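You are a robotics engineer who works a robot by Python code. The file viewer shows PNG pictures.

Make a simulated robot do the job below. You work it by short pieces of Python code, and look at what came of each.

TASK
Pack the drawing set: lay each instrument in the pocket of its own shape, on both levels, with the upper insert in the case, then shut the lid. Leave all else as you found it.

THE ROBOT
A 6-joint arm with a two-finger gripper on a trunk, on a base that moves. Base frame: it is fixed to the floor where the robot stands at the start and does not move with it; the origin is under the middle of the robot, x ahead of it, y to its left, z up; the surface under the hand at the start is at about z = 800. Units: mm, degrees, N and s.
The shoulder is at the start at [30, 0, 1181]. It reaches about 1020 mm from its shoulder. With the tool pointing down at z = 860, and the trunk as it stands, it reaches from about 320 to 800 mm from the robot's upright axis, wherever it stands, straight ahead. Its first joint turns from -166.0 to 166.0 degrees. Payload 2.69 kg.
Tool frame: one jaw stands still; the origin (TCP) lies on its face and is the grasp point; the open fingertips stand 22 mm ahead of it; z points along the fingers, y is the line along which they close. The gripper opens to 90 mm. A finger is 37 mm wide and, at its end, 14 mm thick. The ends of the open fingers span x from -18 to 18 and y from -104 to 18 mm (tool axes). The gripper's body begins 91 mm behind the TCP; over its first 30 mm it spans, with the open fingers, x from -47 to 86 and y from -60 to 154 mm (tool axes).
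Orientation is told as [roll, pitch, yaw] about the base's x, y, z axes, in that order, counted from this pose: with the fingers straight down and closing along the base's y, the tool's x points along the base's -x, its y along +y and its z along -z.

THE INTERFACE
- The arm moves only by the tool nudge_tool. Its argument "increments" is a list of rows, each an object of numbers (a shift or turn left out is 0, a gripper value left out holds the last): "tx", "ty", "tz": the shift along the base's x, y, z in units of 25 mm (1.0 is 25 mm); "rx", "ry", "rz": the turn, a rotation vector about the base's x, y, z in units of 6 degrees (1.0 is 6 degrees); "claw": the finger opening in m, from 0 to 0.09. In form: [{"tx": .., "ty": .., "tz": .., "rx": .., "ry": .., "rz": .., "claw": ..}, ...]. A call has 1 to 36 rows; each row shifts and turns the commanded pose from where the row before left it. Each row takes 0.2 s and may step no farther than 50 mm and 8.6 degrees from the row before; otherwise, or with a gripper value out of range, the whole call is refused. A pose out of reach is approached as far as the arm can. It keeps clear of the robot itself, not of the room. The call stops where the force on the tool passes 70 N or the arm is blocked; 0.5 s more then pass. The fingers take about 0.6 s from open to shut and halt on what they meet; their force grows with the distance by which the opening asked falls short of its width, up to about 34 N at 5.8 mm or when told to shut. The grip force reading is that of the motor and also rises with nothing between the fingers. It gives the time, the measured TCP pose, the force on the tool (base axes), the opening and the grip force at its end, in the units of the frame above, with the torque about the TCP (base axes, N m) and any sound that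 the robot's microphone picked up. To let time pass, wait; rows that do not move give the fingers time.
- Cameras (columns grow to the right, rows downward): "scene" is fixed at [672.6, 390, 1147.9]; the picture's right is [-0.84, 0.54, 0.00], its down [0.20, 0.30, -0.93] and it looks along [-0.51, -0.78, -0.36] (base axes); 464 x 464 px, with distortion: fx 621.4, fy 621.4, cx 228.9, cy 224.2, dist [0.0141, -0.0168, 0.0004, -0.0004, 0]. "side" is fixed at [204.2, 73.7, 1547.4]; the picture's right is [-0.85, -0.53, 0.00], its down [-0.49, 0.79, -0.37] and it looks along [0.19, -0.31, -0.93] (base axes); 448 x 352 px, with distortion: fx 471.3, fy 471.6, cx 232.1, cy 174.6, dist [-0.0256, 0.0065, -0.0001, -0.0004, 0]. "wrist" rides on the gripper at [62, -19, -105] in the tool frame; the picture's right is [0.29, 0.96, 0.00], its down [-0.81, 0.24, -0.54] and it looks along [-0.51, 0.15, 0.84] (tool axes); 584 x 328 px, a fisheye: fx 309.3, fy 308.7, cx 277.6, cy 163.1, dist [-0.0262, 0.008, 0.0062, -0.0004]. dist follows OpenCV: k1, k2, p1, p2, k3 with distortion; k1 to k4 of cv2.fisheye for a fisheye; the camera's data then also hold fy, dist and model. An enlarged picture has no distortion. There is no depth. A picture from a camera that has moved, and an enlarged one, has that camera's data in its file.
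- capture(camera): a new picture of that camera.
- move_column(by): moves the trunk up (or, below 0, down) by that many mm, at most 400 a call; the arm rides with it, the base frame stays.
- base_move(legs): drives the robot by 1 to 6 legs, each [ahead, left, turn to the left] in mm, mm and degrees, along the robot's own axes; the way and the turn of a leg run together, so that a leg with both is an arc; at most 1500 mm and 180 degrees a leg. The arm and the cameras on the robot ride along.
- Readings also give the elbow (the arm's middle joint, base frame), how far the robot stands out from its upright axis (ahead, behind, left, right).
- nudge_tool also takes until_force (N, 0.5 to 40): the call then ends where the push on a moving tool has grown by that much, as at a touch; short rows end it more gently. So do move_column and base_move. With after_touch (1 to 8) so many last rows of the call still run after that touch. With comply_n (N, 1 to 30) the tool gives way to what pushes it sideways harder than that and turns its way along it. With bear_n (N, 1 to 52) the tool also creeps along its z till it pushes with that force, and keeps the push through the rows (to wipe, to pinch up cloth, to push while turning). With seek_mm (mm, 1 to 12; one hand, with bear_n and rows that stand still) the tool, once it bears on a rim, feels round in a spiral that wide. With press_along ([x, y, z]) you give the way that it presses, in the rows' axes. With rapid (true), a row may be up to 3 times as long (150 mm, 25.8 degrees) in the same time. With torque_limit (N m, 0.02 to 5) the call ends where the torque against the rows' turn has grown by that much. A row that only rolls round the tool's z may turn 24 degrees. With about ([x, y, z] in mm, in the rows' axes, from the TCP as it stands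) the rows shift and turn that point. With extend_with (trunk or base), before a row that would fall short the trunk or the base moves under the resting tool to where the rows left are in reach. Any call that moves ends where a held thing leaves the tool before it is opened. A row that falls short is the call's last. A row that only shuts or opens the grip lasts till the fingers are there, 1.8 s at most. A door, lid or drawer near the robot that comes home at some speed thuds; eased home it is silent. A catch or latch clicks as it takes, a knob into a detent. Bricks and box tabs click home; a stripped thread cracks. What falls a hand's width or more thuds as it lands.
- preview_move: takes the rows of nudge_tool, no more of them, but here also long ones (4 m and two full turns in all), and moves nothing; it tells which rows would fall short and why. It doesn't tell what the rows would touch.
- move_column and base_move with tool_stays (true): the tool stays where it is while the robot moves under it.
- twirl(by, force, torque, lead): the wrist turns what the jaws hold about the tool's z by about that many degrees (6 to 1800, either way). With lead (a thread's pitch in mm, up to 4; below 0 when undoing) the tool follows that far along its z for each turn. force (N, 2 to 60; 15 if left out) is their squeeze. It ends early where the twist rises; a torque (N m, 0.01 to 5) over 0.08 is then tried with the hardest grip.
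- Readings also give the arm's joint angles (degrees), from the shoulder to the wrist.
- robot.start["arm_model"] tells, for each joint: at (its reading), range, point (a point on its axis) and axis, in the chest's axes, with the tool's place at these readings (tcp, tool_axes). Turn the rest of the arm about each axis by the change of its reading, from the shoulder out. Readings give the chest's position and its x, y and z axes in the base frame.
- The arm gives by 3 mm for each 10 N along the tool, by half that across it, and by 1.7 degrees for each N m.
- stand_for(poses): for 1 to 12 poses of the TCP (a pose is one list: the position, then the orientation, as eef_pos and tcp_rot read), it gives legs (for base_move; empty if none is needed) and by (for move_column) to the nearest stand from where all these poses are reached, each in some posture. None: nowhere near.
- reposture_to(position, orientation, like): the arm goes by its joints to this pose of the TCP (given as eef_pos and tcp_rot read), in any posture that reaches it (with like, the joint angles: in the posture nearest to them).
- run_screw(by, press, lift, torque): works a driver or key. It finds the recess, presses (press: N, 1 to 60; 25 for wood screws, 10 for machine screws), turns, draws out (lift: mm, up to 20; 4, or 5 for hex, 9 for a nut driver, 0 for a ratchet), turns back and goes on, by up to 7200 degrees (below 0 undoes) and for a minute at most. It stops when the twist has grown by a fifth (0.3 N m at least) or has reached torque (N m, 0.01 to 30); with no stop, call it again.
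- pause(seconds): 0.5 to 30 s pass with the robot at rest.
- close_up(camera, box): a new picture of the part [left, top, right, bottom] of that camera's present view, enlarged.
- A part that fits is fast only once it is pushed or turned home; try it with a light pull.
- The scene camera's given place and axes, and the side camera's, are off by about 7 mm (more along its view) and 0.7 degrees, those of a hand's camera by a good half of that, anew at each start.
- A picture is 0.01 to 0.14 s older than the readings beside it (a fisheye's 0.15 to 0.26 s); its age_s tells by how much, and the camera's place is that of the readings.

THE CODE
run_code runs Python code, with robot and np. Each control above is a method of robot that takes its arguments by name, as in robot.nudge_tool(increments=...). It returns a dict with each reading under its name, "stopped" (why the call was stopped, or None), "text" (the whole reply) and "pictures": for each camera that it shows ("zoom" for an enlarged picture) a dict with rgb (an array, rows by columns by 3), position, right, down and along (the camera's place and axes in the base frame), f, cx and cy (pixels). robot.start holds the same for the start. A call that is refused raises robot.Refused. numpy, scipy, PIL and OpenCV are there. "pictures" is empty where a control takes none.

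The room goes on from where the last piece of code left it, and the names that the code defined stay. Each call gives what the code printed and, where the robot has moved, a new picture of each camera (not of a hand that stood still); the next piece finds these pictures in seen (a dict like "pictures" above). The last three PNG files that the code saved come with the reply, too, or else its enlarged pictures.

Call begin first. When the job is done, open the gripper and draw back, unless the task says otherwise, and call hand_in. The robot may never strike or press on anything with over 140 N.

Request:
begin()

```text
The code runs in /workdir/runs/start0.
t: 0.0
eef_pos: [315.8, -332.0, 1015.6]
tcp_rot: [0.1, 0.2, 0.0]
ft_force: [-0.4, -0.4, 1.3]
torque: [-0.01, 0.06, 0.03]
finger_gap: 90.1
grasp_force: 0.1
joint angles: [49.3, 22.4, 0.0, 123.2, 0.0, 34.4, -49.3]
elbow: [159.7, -145.7, 1543.0]
trunk travel left (down, up): [-250.0, 290.0]
robot x, y, heading: [-1.0, 0.2, -0.1]
stands out: [378.0, 270.0, 270.0, 439.0]
chest position: [2.4, -2.4, 1181.1]
chest axes: [[1.0, 0.0, -0.0018], [0.0, 1.0, 0.0017], [0.0018, -0.0017, 1.0]]
at 0 s; pictures: scene, wrist, side
```

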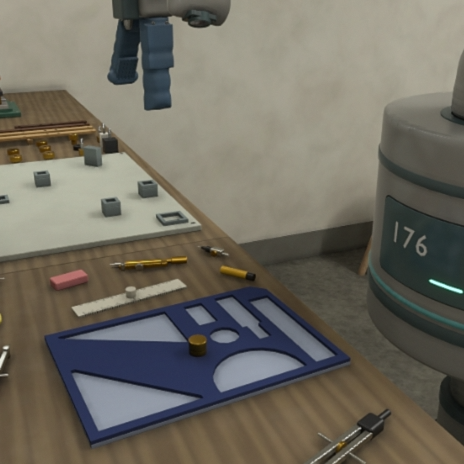

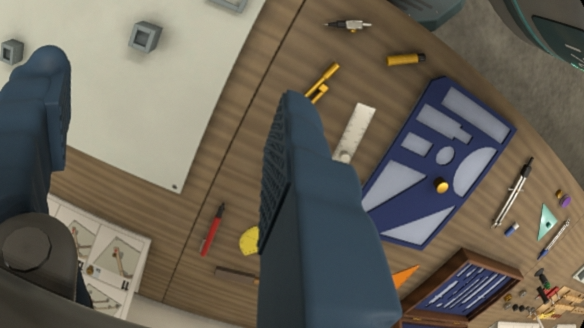

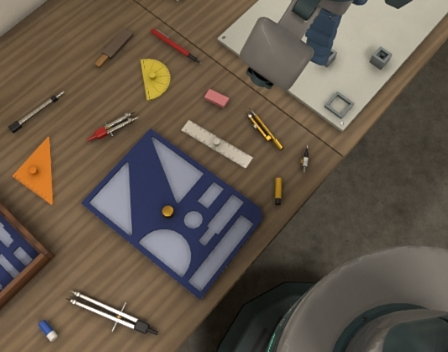

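```python
print(robot.start.keys())
print(robot.start['arm_model'])
for k,v in robot.start['pictures'].items():
    print(k,{a:(b if a!='rgb' else b.shape) for a,b in v.items()})
from PIL import Image
import cv2
for k,v in robot.start['pictures'].items():
    im=Image.fromarray(v['rgb']); im=im.resize((im.width*2,im.height*2),Image.LANCZOS); im.save(f'{k}.png')
```

```text
dict_keys(['stopped', 'text', 't', 'eef_pos', 'tcp_rot', 'ft_force', 'torque', 'finger_gap', 'grasp_force', 'joint angles', 'elbow', 'trunk travel left (down, up)', 'robot x, y, heading', 'stands out', 'chest position', 'chest axes', 'pictures', 'arm_model'])
{'at': [49.31, 22.39, 0.0, 123.16, 0.02, 34.38, -49.34], 'range': [[-164.0, 164.0], [-84.0, 118.0], [0.0, 0.0], [2.0, 147.0], [-164.0, 164.0], [-115.0, 115.0], [-172.0, 172.0]], 'point': [[28.1, 1.7, -172.4], [27.8, 2.0, 0.7], [57.8, -33.0, 113.3], [151.7, -142.3, 361.2], [217.3, -218.5, 285.0], [311.6, -328.1, 75.4], [311.8, -328.3, 5.4]], 'axis': [[0.0018, -0.0017, -1.0], [0.7583, 0.6519, 0.0003], [0.0, 0.0, 0.0], [0.7583, 0.6519, 0.0003], [0.3703, -0.4304, -0.8232], [0.7585, 0.6517, 0.0005], [0.0028, -0.0025, -1.0]], 'slides': [False, False, False, False, False, False, False], 'tcp': [312.2, -328.7, -162.6], 'tool_axes': [[-1.0, -0.0001, -0.0028], [-0.0001, 1.0, -0.0025], [0.0028, -0.0025, -1.0]]}
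scene {'position': array([ 672.6,  390. , 1147.9]), 'right': array([-0.8389,  0.5443,  0.    ]), 'down': array([ 0.1979,  0.305 , -0.9316]), 'along': array([-0.507 , -0.7815, -0.3635]), 'f': 621.4, 'cx': 228.9, 'cy': 224.2, 'fy': 621.4, 'dist': array([ 0.0141, -0.0168,  0.0004, -0.0004,  0.    ]), 'model': 'radial', 'age_s': 0.019, 'rgb': (464, 464, 3)}
wrist {'position': array([ 253.6, -351.5, 1120.8]), 'right': array([-2.889e-01,  9.574e-01,  4.000e-04]), 'down': array([0.8085, 0.2438, 0.5356]), 'along': array([ 0.5126,  0.155 , -0.8445]), 'f': 309.3, 'cx': 277.6, 'cy': 163.1, 'fy': 308.7, 'dist': array([-0.0262,  0.008 ,  0.0062, -0.0004]), 'model': 'fisheye', 'age_s': 0.187, 'rgb': (328, 584, 3)}
side {'position': array([ 204.2,   73.7, 1547.4]), 'right': array([-0.8496, -0.5275,  0.    ]), 'down': array([-0.4906,  0.7902, -0.3671]), 'along': array([ 0.1937, -0.3119, -0.9302]), 'f': 471.3, 'cx': 232.1, 'cy': 174.6, 'fy': 471.6, 'dist': array([-0.0256,  0.0065, -0.0001, -0.0004,  0.    ]), 'model': 'radial', 'age_s': 0.045, 'rgb': (352, 448, 3)}
at 0 s; pictures: scene.png, wrist.png, side.png
```

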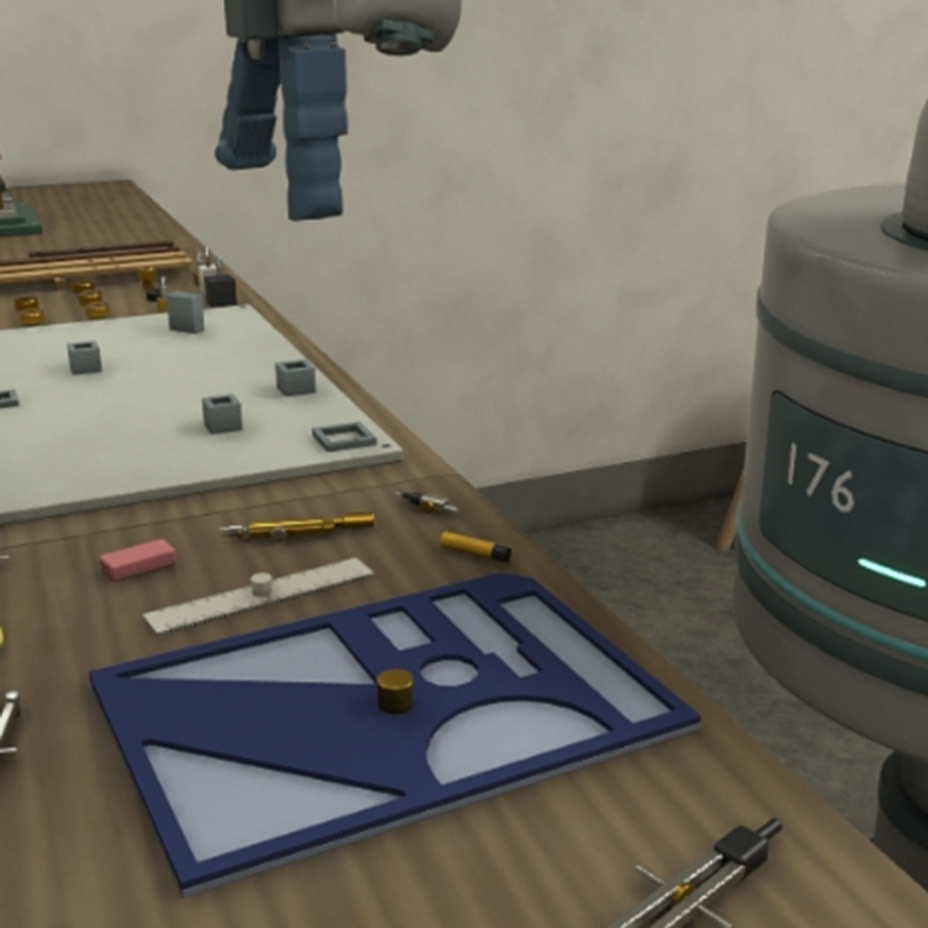

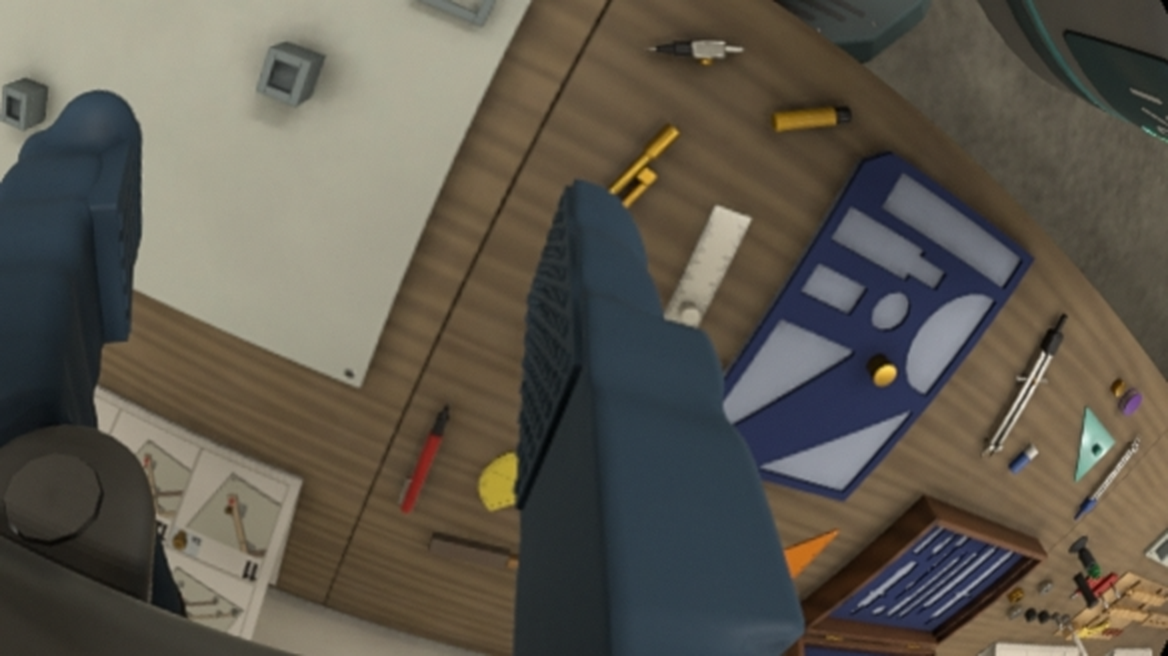

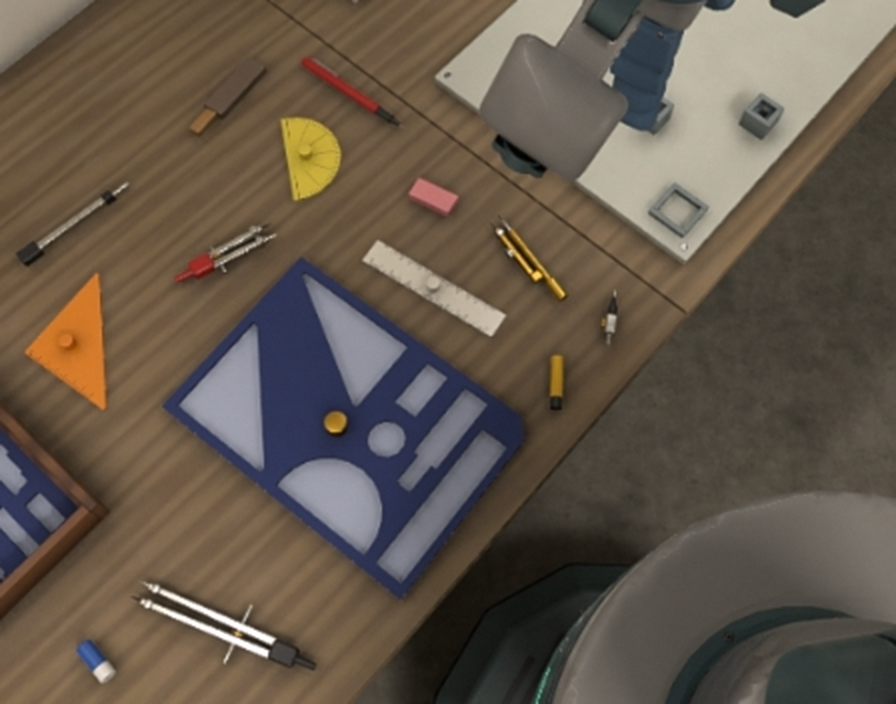

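```python
from scipy.spatial.transform import Rotation as Rot
from PIL import Image, ImageDraw
import cv2, time
def proj(c,P):
    P=np.asarray(P,float); sh=P.shape[:-1]; P=P.reshape(-1,3)-c['position']
    x=P@c['right']; y=P@c['down']; z=P@c['along']
    f=c['f']; fy=c.get('fy',f); d=c.get('dist',None); m=c.get('model',None)
    if m=='fisheye':
        r=np.hypot(x,y); th=np.arctan2(r,z); t2=th*th
        td=th*(1+d[0]*t2+d[1]*t2**2+d[2]*t2**3+d[3]*t2**4)
        s=td/np.maximum(r,1e-9); u=x*s; v=y*s
        bad=th>1.4
    else:
        zz=np.maximum(z,1e-6); u=x/zz; v=y/zz; bad=(z<=0)|(np.hypot(u,v)>1.5)
        if d is not None and m=='radial':
            r2=u*u+v*v; k=1+d[0]*r2+d[1]*r2**2+d[4]*r2**3
            u,v=u*k+2*d[2]*u*v+d[3]*(r2+2*u*u), v*k+d[2]*(r2+2*v*v)+2*d[3]*u*v
    o=np.stack([u*f+c['cx'],v*fy+c['cy']],-1); o[bad]=-1e4
    return o.reshape(sh+(2,))
def ray(c,uv):
    uv=np.asarray(uv,float).reshape(-1,2)
    f=c['f']; fy=c.get('fy',f); d=c.get('dist',None); m=c.get('model',None)
    u=(uv[:,0]-c['cx'])/f; v=(uv[:,1]-c['cy'])/fy
    if m=='fisheye':
        td=np.hypot(u,v); th=td.copy()
        for _ in range(20):
            t2=th*th; th=td/(1+d[0]*t2+d[1]*t2**2+d[2]*t2**3+d[3]*t2**4)
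        s=np.sin(th)/np.maximum(td,1e-9); D=np.stack([u*s,v*s,np.cos(th)],-1)
    else:
        if d is not None and m=='radial':
            u0,v0=u.copy(),v.copy()
            for _ in range(20):
                r2=u*u+v*v; k=1+d[0]*r2+d[1]*r2**2+d[4]*r2**3
                u,v=(u0-(2*d[2]*u*v+d[3]*(r2+2*u*u)))/k,(v0-(d[2]*(r2+2*v*v)+2*d[3]*u*v))/k
        D=np.stack([u,v,np.ones_like(u)],-1)
    D=D@np.stack([c['right'],c['down'],c['along']]); return D/np.linalg.norm(D,axis=1,keepdims=True)
def unproj(c,uv,z):
    D=ray(c,uv); t=(z-c['position'][2])/D[:,2]; return c['position']+D*t[:,None]
def ortho(c,x0,x1,y0,y1,z,s=2.0,grid=50,name=None):
    # picture: up = +x, left = +y ; s px per mm
    H=int((x1-x0)*s); W=int((y1-y0)*s)
    X=x1-(np.arange(H)+.5)/s; Y=y1-(np.arange(W)+.5)/s
    XX,YY=np.meshgrid(X,Y,indexing='ij')
    uv=proj(c,np.stack([XX,YY,np.full_like(XX,z)],-1)).astype(np.float32)
    im=cv2.remap(c['rgb'],uv[...,0],uv[...,1],cv2.INTER_CUBIC)
    if grid:
        im=drawgrid(im,x0,x1,y0,y1,s,grid)
    if name: Image.fromarray(im).save(name)
    return im
def drawgrid(im,x0,x1,y0,y1,s,grid):
    im=np.ascontiguousarray(im); H,W=im.shape[:2]; ov=im.copy()
    for x in np.arange(np.ceil(x0/grid)*grid,x1,grid):
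        r=int(round((x1-x)*s-.5)); cv2.line(ov,(0,r),(W,r),(0,255,0),1)
    for y in np.arange(np.ceil(y0/grid)*grid,y1,grid):
        r=int(round((y1-y)*s-.5)); cv2.line(ov,(r,0),(r,H),(0,255,0),1)
    im=cv2.addWeighted(ov,.25,im,.75,0)
    for x in np.arange(np.ceil(x0/grid)*grid,x1,grid):
        r=int(round((x1-x)*s-.5)); cv2.putText(im,f'{x:.0f}',(2,r-2),0,.4,(255,255,0),1)
    for y in np.arange(np.ceil(y0/grid)*grid,y1,grid):
        r=int(round((y1-y)*s-.5)); cv2.putText(im,f'{y:.0f}',(r+2,12),0,.4,(255,255,0),1)
    return im
P0=robot.start['pictures']
ortho(P0['side'],150,750,-400,300,800,1.6,name='o_side.png')
ortho(P0['wrist'],150,900,-500,600,800,1.1,name='o_wrist.png');
```

```text
at 0 s; pictures: o_side.png, o_wrist.png
```

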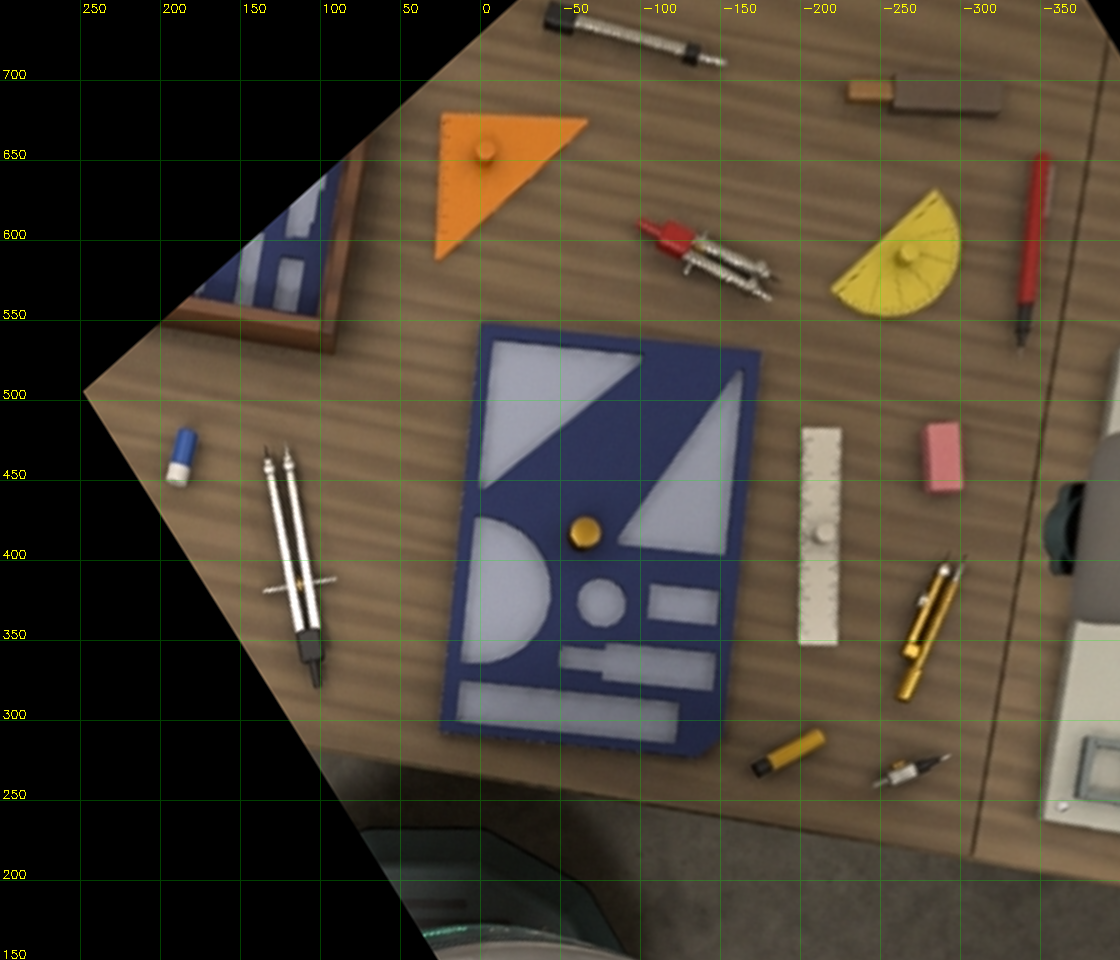

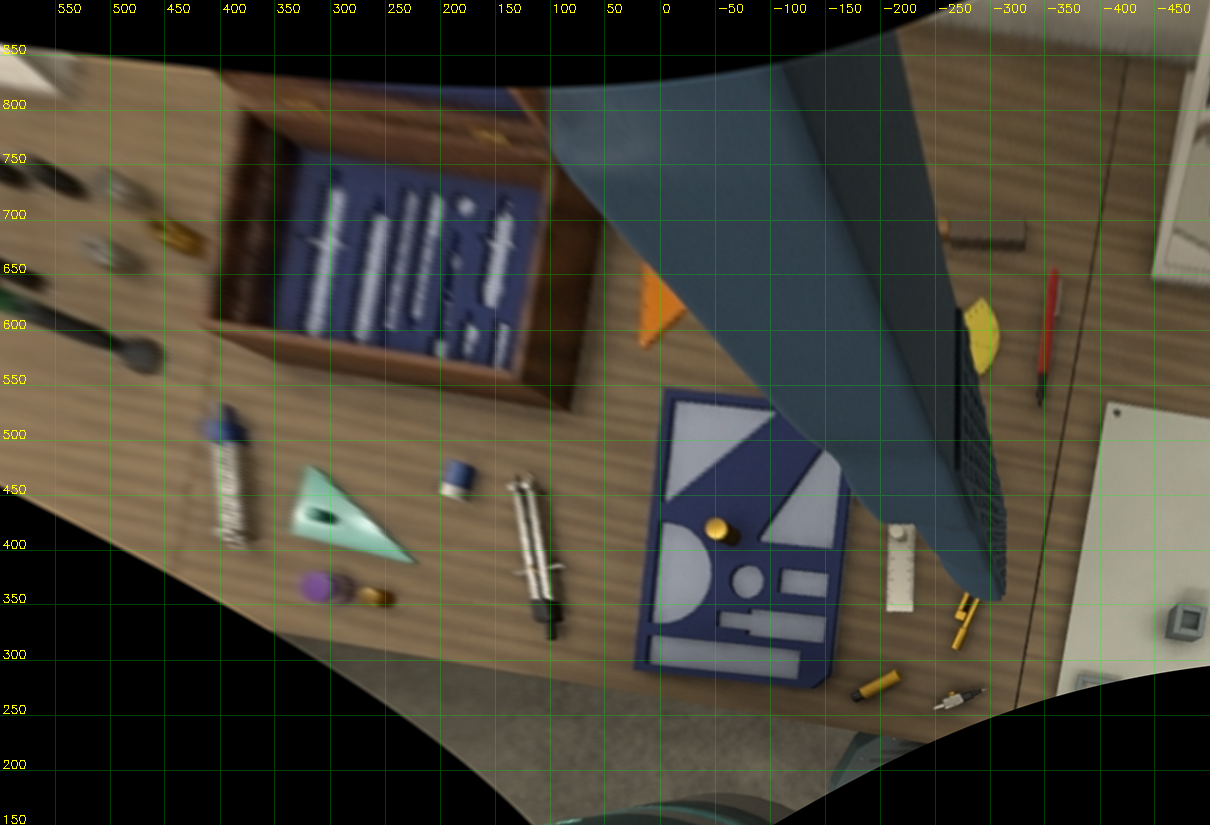

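```python
R0=np.diag([-1.,1,-1])
def RM(rpy): return Rot.from_euler('xyz',rpy,degrees=True).as_matrix()@R0
def RPY(R): return Rot.from_matrix(R@R0.T).as_euler('xyz',degrees=True)
S={'r':robot.start,'claw':0.09}
def upd(r):
    S['r']=r; return r
def cur():
    r=S['r']; return np.array(r['eef_pos'],float),RM(r['tcp_rot'])
def brief(r=None):
    r=r or S['r']
    print('t',r['t'],'pos',r['eef_pos'],'rot',r['tcp_rot'],'F',r['ft_force'],'T',r['torque'],'gap',r['finger_gap'],'gf',r['grasp_force'],'stop',r['stopped'])
    for l in r['text'].split('\n'):
        if 'sound' in l.lower() or 'heard' in l.lower() or 'short' in l.lower(): print('   >>',l)
def rows_between(p0,Ra,p1,Rb,step=40,astep=7.5,claw=None,nmin=1):
    d=np.asarray(p1,float)-p0; rv=Rot.from_matrix(Rb@Ra.T).as_rotvec(degrees=True)
    n=max(nmin,int(np.ceil(np.linalg.norm(d)/step)),int(np.ceil(np.linalg.norm(rv)/astep)))
    row=dict(tx=d[0]/n/25,ty=d[1]/n/25,tz=d[2]/n/25,rx=rv[0]/n/6,ry=rv[1]/n/6,rz=rv[2]/n/6)
    row={k:float(v) for k,v in row.items()}
    if claw is not None: row['claw']=float(claw)
    return [dict(row) for _ in range(n)]
def goto(p=None,rpy=None,claw=None,step=40,astep=7.5,quiet=False,**kw):
    p0,Ra=cur(); p=p0 if p is None else np.array(p,float)
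    Rb=Ra if rpy is None else (RM(rpy) if np.ndim(rpy)==1 else rpy)
    rows=rows_between(p0,Ra,p,Rb,step,astep,claw)
    for i in range(0,len(rows),36):
        r=upd(robot.nudge_tool(increments=rows[i:i+36],**kw))
        if r['stopped']: break
    if not quiet: brief()
    return r
r=goto([330,-332,1080],[0,0,0])
print(r['text'])
r=goto([450,150,1080],[0,0,0])
print(r['text'])
```

```text
t 1.6 pos [328.9, -330.6, 1080.1] rot [-0.2, -0.3, 0.0] F [-0.1, 0.2, -1.2] T [-0.02, 0.02, -0.02] gap 90.1 gf 0.0 stop None
t: 1.6
eef_pos: [328.9, -330.6, 1080.1]
tcp_rot: [-0.2, -0.3, 0.0]
ft_force: [-0.1, 0.2, -1.2]
torque: [-0.02, 0.02, -0.02]
finger_gap: 90.1
grasp_force: 0.0
joint angles: [48.1, 16.4, 0.0, 119.2, 0.2, 44.0, -48.2]
elbow: [130.8, -112.3, 1560.2]
joints allow a turn about the tool's z of: [220.0, -120.0]
trunk travel left (down, up): [-250.0, 290.0]
robot x, y, heading: [-1.0, 0.2, -0.1]
stands out: [390.0, 270.0, 270.0, 439.0]
chest position: [2.2, -2.2, 1181.1]
chest axes: [[1.0, 0.0, -0.0017], [0.0, 1.0, 0.0015], [0.0017, -0.0015, 1.0]]
t 5.3 pos [448.4, 150.0, 1080.0] rot [-0.1, 0.1, 0.0] F [0.0, 0.1, -0.3] T [0.05, -0.02, 0.02] gap 90.1 gf 0.2 stop None
t: 5.3
eef_pos: [448.4, 150.0, 1080.0]
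tcp_rot: [-0.1, 0.1, 0.0]
ft_force: [0.0, 0.1, -0.3]
torque: [0.05, -0.02, 0.02]
finger_gap: 90.1
grasp_force: 0.2
joint angles: [-19.7, 16.2, 0.0, 119.3, -0.1, 44.5, 19.9]
elbow: [172.6, 51.9, 1558.7]
joints allow a turn about the tool's z of: [150.0, -190.0]
trunk travel left (down, up): [-250.0, 290.0]
robot x, y, heading: [-1.0, 0.2, -0.1]
stands out: [510.0, 270.0, 318.0, 270.0]
chest position: [3.9, -0.0, 1181.0]
chest axes: [[1.0, 0.0001, -0.0024], [-0.0001, 1.0, -0.0006], [0.0024, 0.0006, 1.0]]
at 5 s; pictures: scene, wrist, side
```

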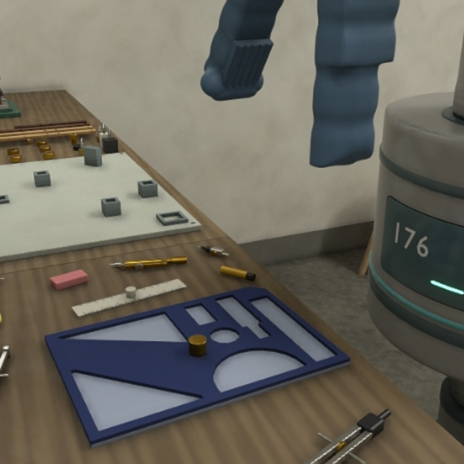

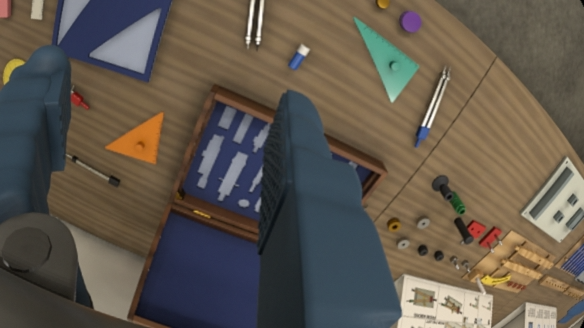

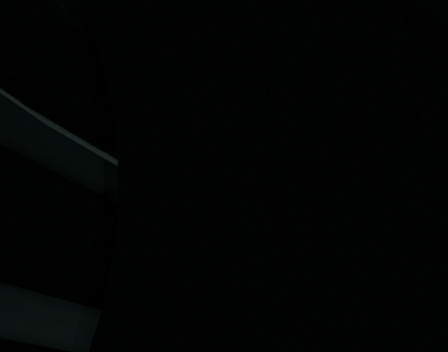

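```python
r=goto([520,340,1060],[0,0,0])
print(r['pictures'].keys())
z=robot.close_up(camera='wrist',box=[60,20,290,250])
print(z['text']); print({a:(b if a!='rgb' else b.shape) for a,b in z['pictures']['zoom'].items()})
```

```text
t 6.9 pos [521.6, 341.4, 1061.2] rot [-0.1, -0.3, -0.1] F [-0.4, -0.5, -1.2] T [0.02, 0.0, 0.01] gap 90.1 gf 0.1 stop None
dict_keys([])
1.89 times; it has an f, cx and cy of its own
{'position': array([ 458.8,  323.2, 1165.6]), 'right': array([-0.2875,  0.9578, -0.0016]), 'down': array([0.8074, 0.2432, 0.5376]), 'along': array([ 0.5153,  0.1532, -0.8432]), 'f': 584.1, 'cx': 558.5, 'cy': 371.4, 'age_s': 0.173, 'rgb': (584, 584, 3)}
at 7 s; pictures: scene, wrist, side, 006_zoom.png
```

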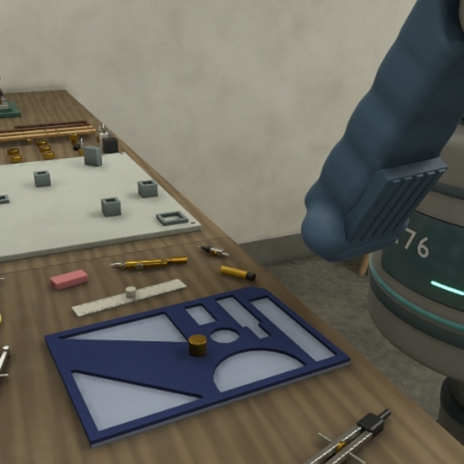

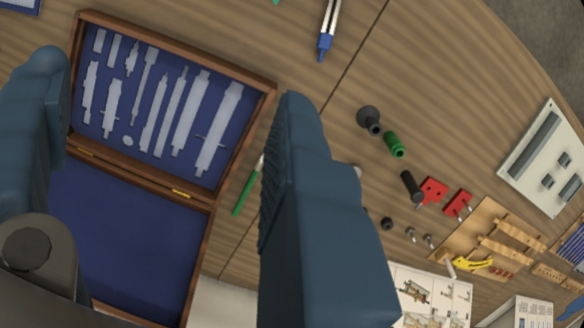

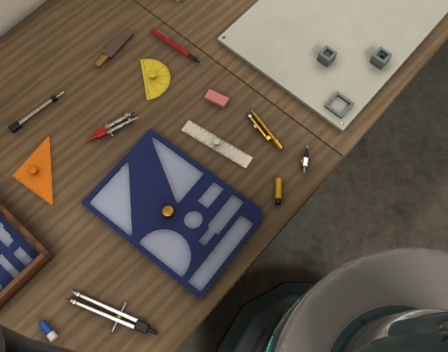

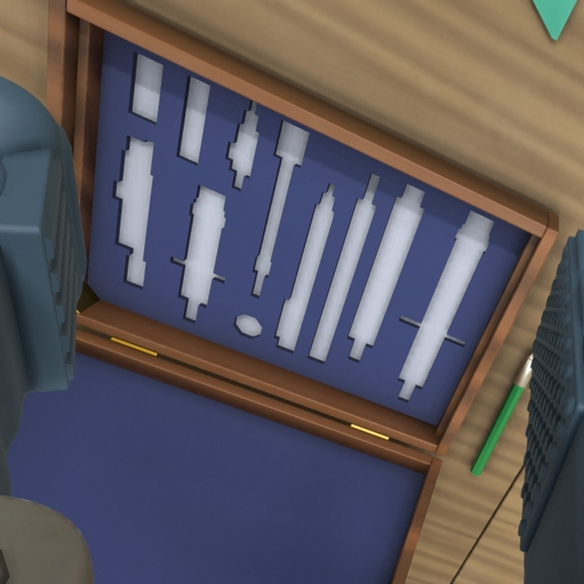

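```python
import pickle
V=[]
def snap(tag='',box=None):
    if box is None:
        r=robot.capture(camera='wrist'); c=dict(r['pictures']['wrist'])
    else:
        r=robot.close_up(camera='wrist',box=[int(b) for b in box]); c=dict(r['pictures']['zoom'])
    c['tcp']=np.array(S['r']['eef_pos'],float); c['rpy']=np.array(S['r']['tcp_rot'],float); c['tag']=tag; c['gap']=S['r']['finger_gap']
    return c
r=robot.capture(camera='wrist'); print(r.keys()); print(r['text'])
c=snap('a'); V.append(c)
p,R=cur()
print(R.T@(c['position']-p), R.T@c['right'],R.T@c['down'],R.T@c['along'])
z=snap('a',[60,0,290,230]); V.append(z)
ortho(z,500,850,50,420,808,2.6,name='o1.png');
```

```text
dict_keys(['stopped', 'text', 'taken', 'pictures'])
taken
[  62.22064434  -18.4923344  -104.69510488] [ 0.28917565  0.95729545 -0.00158491] [-0.8097781   0.24367753 -0.53379345] [-0.51060981  0.15557525  0.84561489]
at 7 s; pictures: o1.png
```

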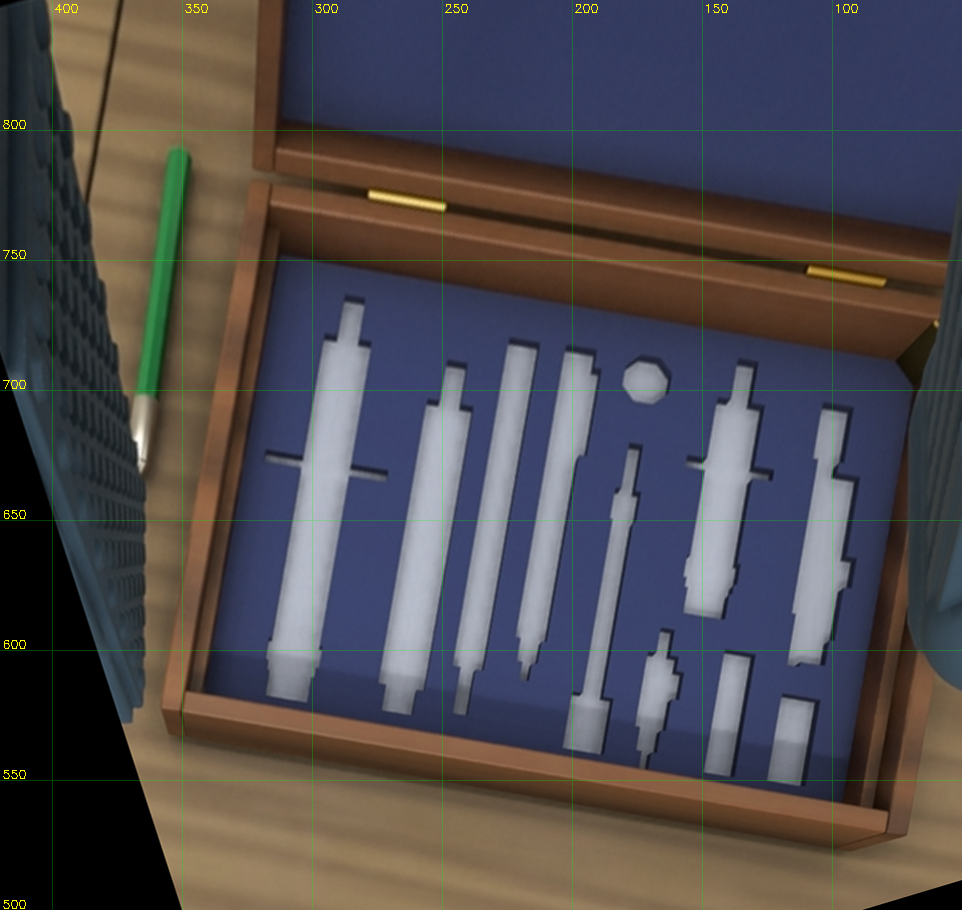

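```python
sc=P0['scene']
def zoom(cam,box):
    r=robot.close_up(camera=cam,box=[int(round(b)) for b in box]); c=dict(r['pictures']['zoom'])
    c['tcp']=np.array(S['r']['eef_pos'],float); c['rpy']=np.array(S['r']['tcp_rot'],float); c['gap']=S['r']['finger_gap']
    return c
def plane_view(c,o,ex,ey,u0,u1,v0,v1,s,grid=10):
    # picture of plane o+u*ex+v*ey, u to right, v down
    U=u0+(np.arange(int((u1-u0)*s))+.5)/s; W=v0+(np.arange(int((v1-v0)*s))+.5)/s
    UU,WW=np.meshgrid(U,W); P=o+UU[...,None]*ex+WW[...,None]*ey
    uv=proj(c,P).astype(np.float32); im=cv2.remap(c['rgb'],uv[...,0],uv[...,1],cv2.INTER_CUBIC)
    if grid:
        ov=im.copy()
        for u in np.arange(np.ceil(u0/grid)*grid,u1,grid): cv2.line(ov,(int(round((u-u0)*s-.5)),0),(int(round((u-u0)*s-.5)),im.shape[0]),(0,255,0) if u else (255,0,0),1)
        for v in np.arange(np.ceil(v0/grid)*grid,v1,grid): cv2.line(ov,(0,int(round((v-v0)*s-.5))),(im.shape[1],int(round((v-v0)*s-.5))),(0,255,0) if v else (255,0,0),1)
        im=cv2.addWeighted(ov,.3,im,.7,0)
        for u in np.arange(np.ceil(u0/grid)*grid,u1,grid): cv2.putText(im,f'{u:.0f}',(int((u-u0)*s)+1,10),0,.35,(255,255,0),1)
        for v in np.arange(np.ceil(v0/grid)*grid,v1,grid): cv2.putText(im,f'{v:.0f}',(1,int((v-v0)*s)-2),0,.35,(255,255,0),1)
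    return im
def save(im,name): Image.fromarray(im).save(name)
ty=sc['right']; tz=sc['down']; tx=np.cross(ty,tz); Rv=np.stack([tx,ty,tz],1)
print(RPY(Rv))
pc=sc['position']+sc['along']*420
print(pc)
goto([470,120,1060],[0,0,30])
goto(pc+ty*20+tz*20,Rv)
ims=[]; FV=[]
for cl in [0.09,0.03,0.0]:
    upd(robot.nudge_tool(increments=[{'claw':cl}])); brief()
    p,R=cur(); uv=proj(sc,p+R@[0,-35,-30])
    z=zoom('scene',[uv[0]-130,uv[1]-130,uv[0]+130,uv[1]+130]); FV.append(z)
    ims.append(plane_view(z,p,R[:,1],R[:,2],-115 if cl>.05 else -65,45,-110,40,4))
save(np.hstack(ims),'f.png')
```

```text
[-1.95086517e-04 -2.13193745e+01  5.70234508e+01]
[459.66  61.77 995.23]
t 8.7 pos [469.5, 118.8, 1059.8] rot [0.5, 0.3, 30.3] F [-0.9, -0.6, 0.6] T [0.01, 0.02, -0.02] gap 90.1 gf 0.1 stop None
t 10.4 pos [447.3, 79.6, 978.2] rot [0.1, -21.3, 56.9] F [0.6, -0.5, 0.3] T [0.0, -0.05, -0.01] gap 90.1 gf 0.0 stop None
t 11.3 pos [446.2, 80.6, 976.9] rot [0.2, -21.1, 56.7] F [-0.5, 0.3, 0.4] T [-0.02, 0.02, 0.02] gap 90.1 gf 0.1 stop None
t 12.1 pos [446.2, 79.6, 977.3] rot [0.2, -21.0, 56.7] F [1.0, -0.1, -1.1] T [0.02, 0.01, 0.02] gap 29.7 gf 0.0 stop None
t 12.7 pos [447.5, 79.3, 977.8] rot [-0.1, -21.2, 57.1] F [-0.3, -0.3, 0.6] T [0.01, -0.02, -0.04] gap 0.0 gf 25.6 stop None
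at 13 s; pictures: scene, wrist, side, f.png
```

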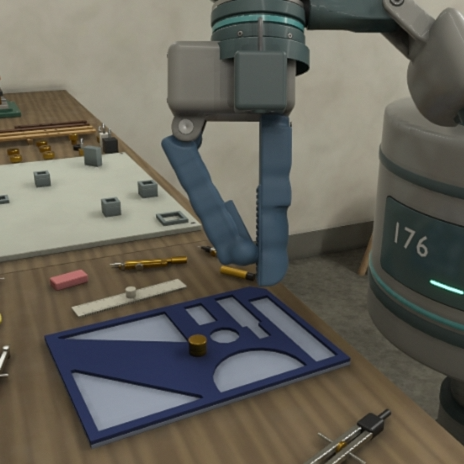

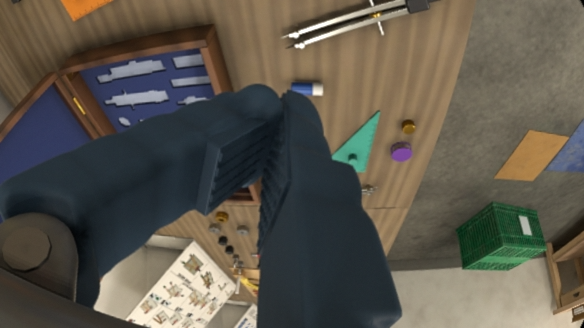

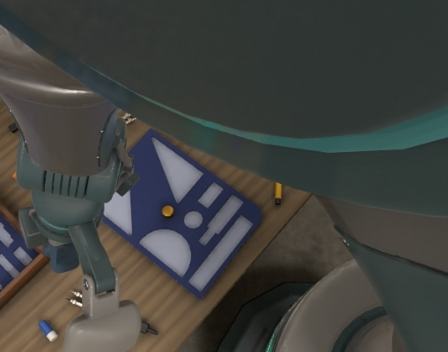

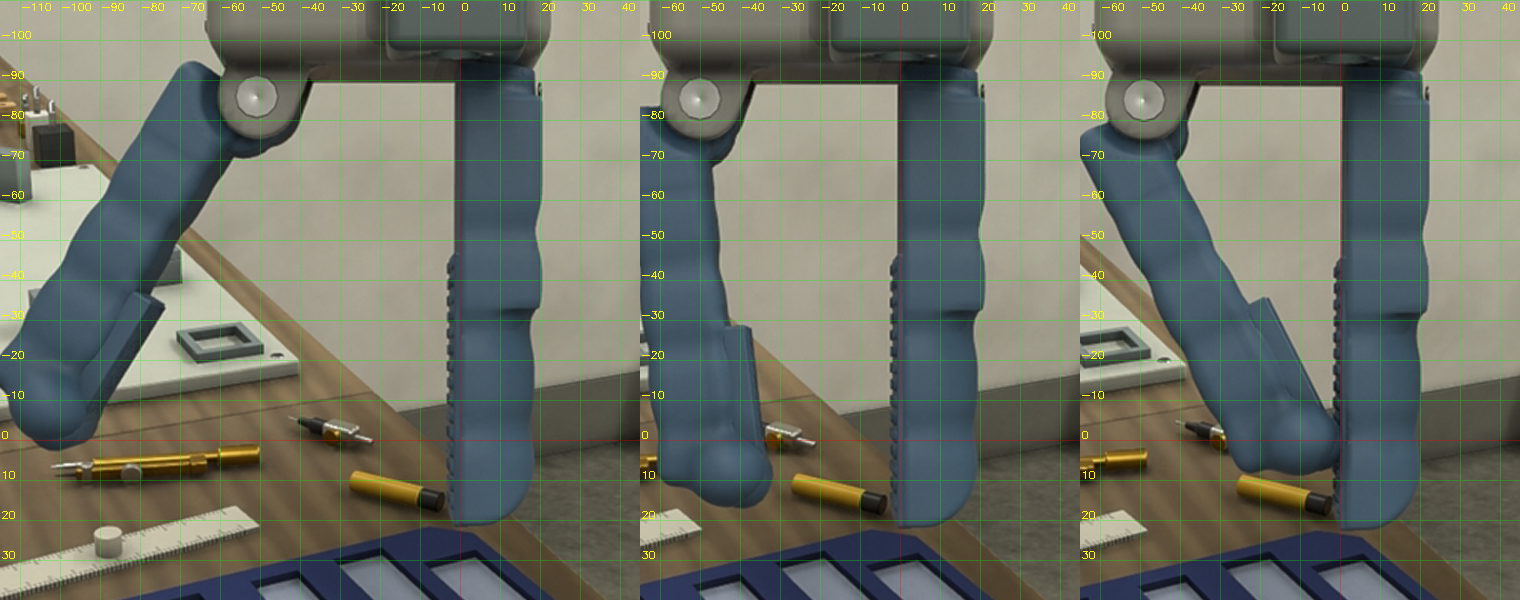

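```python
pc=sc['position']+sc['along']*330
goto(pc+ty*5-tz*5,Rv,claw=0.02)
ims=[]
for cl in [0.02,0.008]:
    upd(robot.nudge_tool(increments=[{'claw':cl},{}])); brief()
    p,R=cur(); uv=proj(sc,p+R@[0,-12,-10])
    z=zoom('scene',[uv[0]-75,uv[1]-75,uv[0]+75,uv[1]+75]); FV.append(z)
    ims.append(plane_view(z,p,R[:,1],R[:,2],-50,25,-45,30,9,grid=5))
save(np.hstack(ims),'f.png')
ims=[]
for a in [-45,-90]:
    Rb=Rv@Rot.from_euler('z',a,degrees=True).as_matrix()
    goto(None,Rb,claw=0.02)
    p,R=cur(); uv=proj(sc,p+R@[0,-12,-10])
    z=zoom('scene',[uv[0]-75,uv[1]-75,uv[0]+75,uv[1]+75]); FV.append(z)
    ims.append(z['rgb'])
save(np.hstack(ims),'f2.png')
```

```text
t 14.0 pos [498.8, 132.0, 1031.4] rot [-0.2, -21.5, 56.9] F [-0.1, 0.2, 0.3] T [-0.01, 0.02, -0.04] gap 20.1 gf 0.0 stop None
t 14.5 pos [498.3, 132.2, 1031.3] rot [-0.2, -21.6, 57.0] F [-0.2, -0.4, 0.2] T [-0.03, 0.01, -0.03] gap 20.1 gf 0.2 stop None
t 15.3 pos [498.2, 133.1, 1031.2] rot [-0.1, -21.5, 56.9] F [0.1, 1.1, 0.9] T [0.04, 0.0, -0.01] gap 7.8 gf 0.0 stop None
t 17.2 pos [500.7, 132.6, 1032.2] rot [-15.2, -15.2, 104.1] F [-0.3, -0.6, -0.7] T [0.02, -0.01, -0.01] gap 20.1 gf 0.0 stop None
t 19.1 pos [500.6, 133.9, 1032.7] rot [-20.7, 0.4, 146.8] F [0.5, -0.3, 0.1] T [0.01, 0.0, -0.03] gap 20.1 gf 0.0 stop None
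at 19 s; pictures: scene, wrist, side, f.png, f2.png
```

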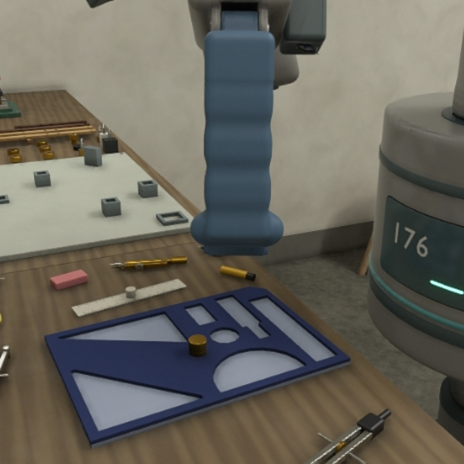

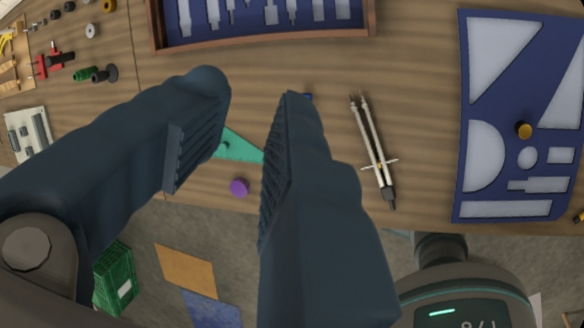

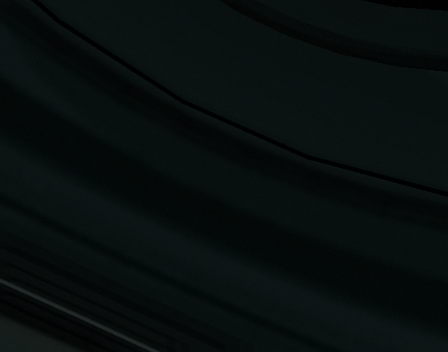

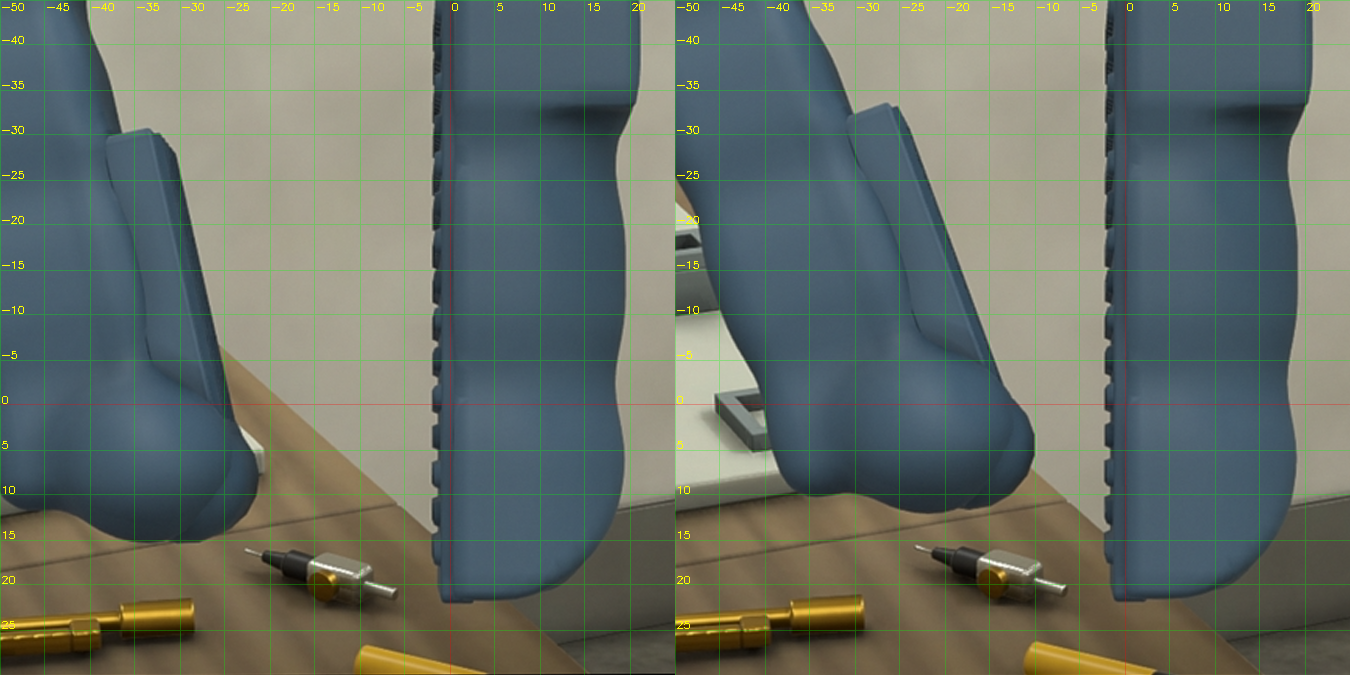

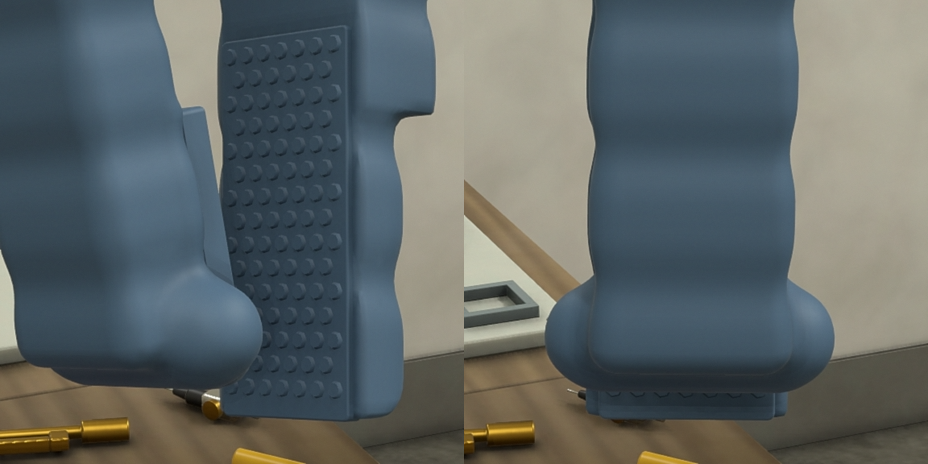

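```python
goto([480,60,1030],[0,0,60],claw=0.09)
goto([400,0,960],[0,0,0],claw=0.09)
L=[];IM=[]
for i in range(10):
    r=upd(robot.nudge_tool(increments=[{}])) if i<6 else upd(robot.pause(seconds=0.5))
    c=snap('',[100,20,220,140]); IM.append(c)
    g=cv2.cvtColor(c['rgb'],cv2.COLOR_RGB2GRAY).astype(np.float32)
    if i==0: g0=g
    sh=cv2.phaseCorrelate(g0,g)[0]
    print(r['t'],r['eef_pos'],r['tcp_rot'],np.round(sh,2),c['position'],r['joint angles'])
print(c['f'])
```

```text
t 21.9 pos [480.0, 59.1, 1029.0] rot [-0.7, -0.1, 59.9] F [-0.7, -0.2, -1.4] T [0.0, 0.02, -0.01] gap 90.3 gf 0.1 stop None
t 23.9 pos [398.9, -1.0, 959.9] rot [0.2, 0.2, -0.2] F [-0.3, 0.1, -0.8] T [0.04, 0.02, -0.02] gap 90.3 gf 0.1 stop None
24.2 [398.4, -0.8, 960.2] [0.2, 0.2, 0.1] [0. 0.] [ 335.4  -21.7 1066.1] [0.3, 23.6, 0.0, 136.0, 0.4, 20.4, -0.8]
24.5 [398.6, -0.7, 960.3] [0.1, 0.2, 0.1] [ 0.23 -1.48] [ 335.6  -21.7 1066.2] [0.3, 23.6, 0.0, 136.0, 0.4, 20.5, -0.8]
24.8 [398.6, -0.7, 960.3] [0.1, 0.2, 0.1] [ 0.17 -3.19] [ 335.6  -21.7 1066.2] [0.3, 23.6, 0.0, 136.0, 0.4, 20.5, -0.8]
25.1 [398.6, -0.7, 960.3] [0.1, 0.2, 0.1] [ 0.21 -3.24] [ 335.7  -21.7 1066.2] [0.3, 23.6, 0.0, 136.0, 0.4, 20.5, -0.8]
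25.4 [398.6, -0.7, 960.3] [0.1, 0.2, 0.1] [ 0.2  -3.17] [ 335.6  -21.7 1066.2] [0.3, 23.6, 0.0, 136.0, 0.4, 20.5, -0.8]
25.7 [398.6, -0.7, 960.3] [0.1, 0.2, 0.1] [ 0.18 -3.16] [ 335.6  -21.7 1066.2] [0.3, 23.6, 0.0, 136.0, 0.4, 20.5, -0.8]
26.2 [398.6, -0.7, 960.3] [0.1, 0.2, 0.1] [ 0.15 -3.15] [ 335.6  -21.7 1066.2] [0.3, 23.6, 0.0, 136.0, 0.4, 20.5, -0.8]
26.7 [398.6, -0.7, 960.3] [0.1, 0.2, 0.1] [ 0.14 -3.1 ] [ 335.6  -21.7 1066.2] [0.3, 23.6, 0.0, 136.0, 0.4, 20.5, -0.8]
27.2 [398.6, -0.7, 960.3] [0.1, 0.2, 0.1] [ 0.19 -3.21] [ 335.6  -21.7 1066.2] [0.3, 23.6, 0.0, 136.0, 0.4, 20.5, -0.8]
27.8 [398.6, -0.7, 960.3] [0.1, 0.2, 0.1] [ 0.17 -3.15] [ 335.6  -21.7 1066.2] [0.3, 23.6, 0.0, 136.0, 0.4, 20.5, -0.8]
1101.2
at 28 s; pictures: scene, wrist, side, 047_zoom.png, 049_zoom.png, 051_zoom.png
```

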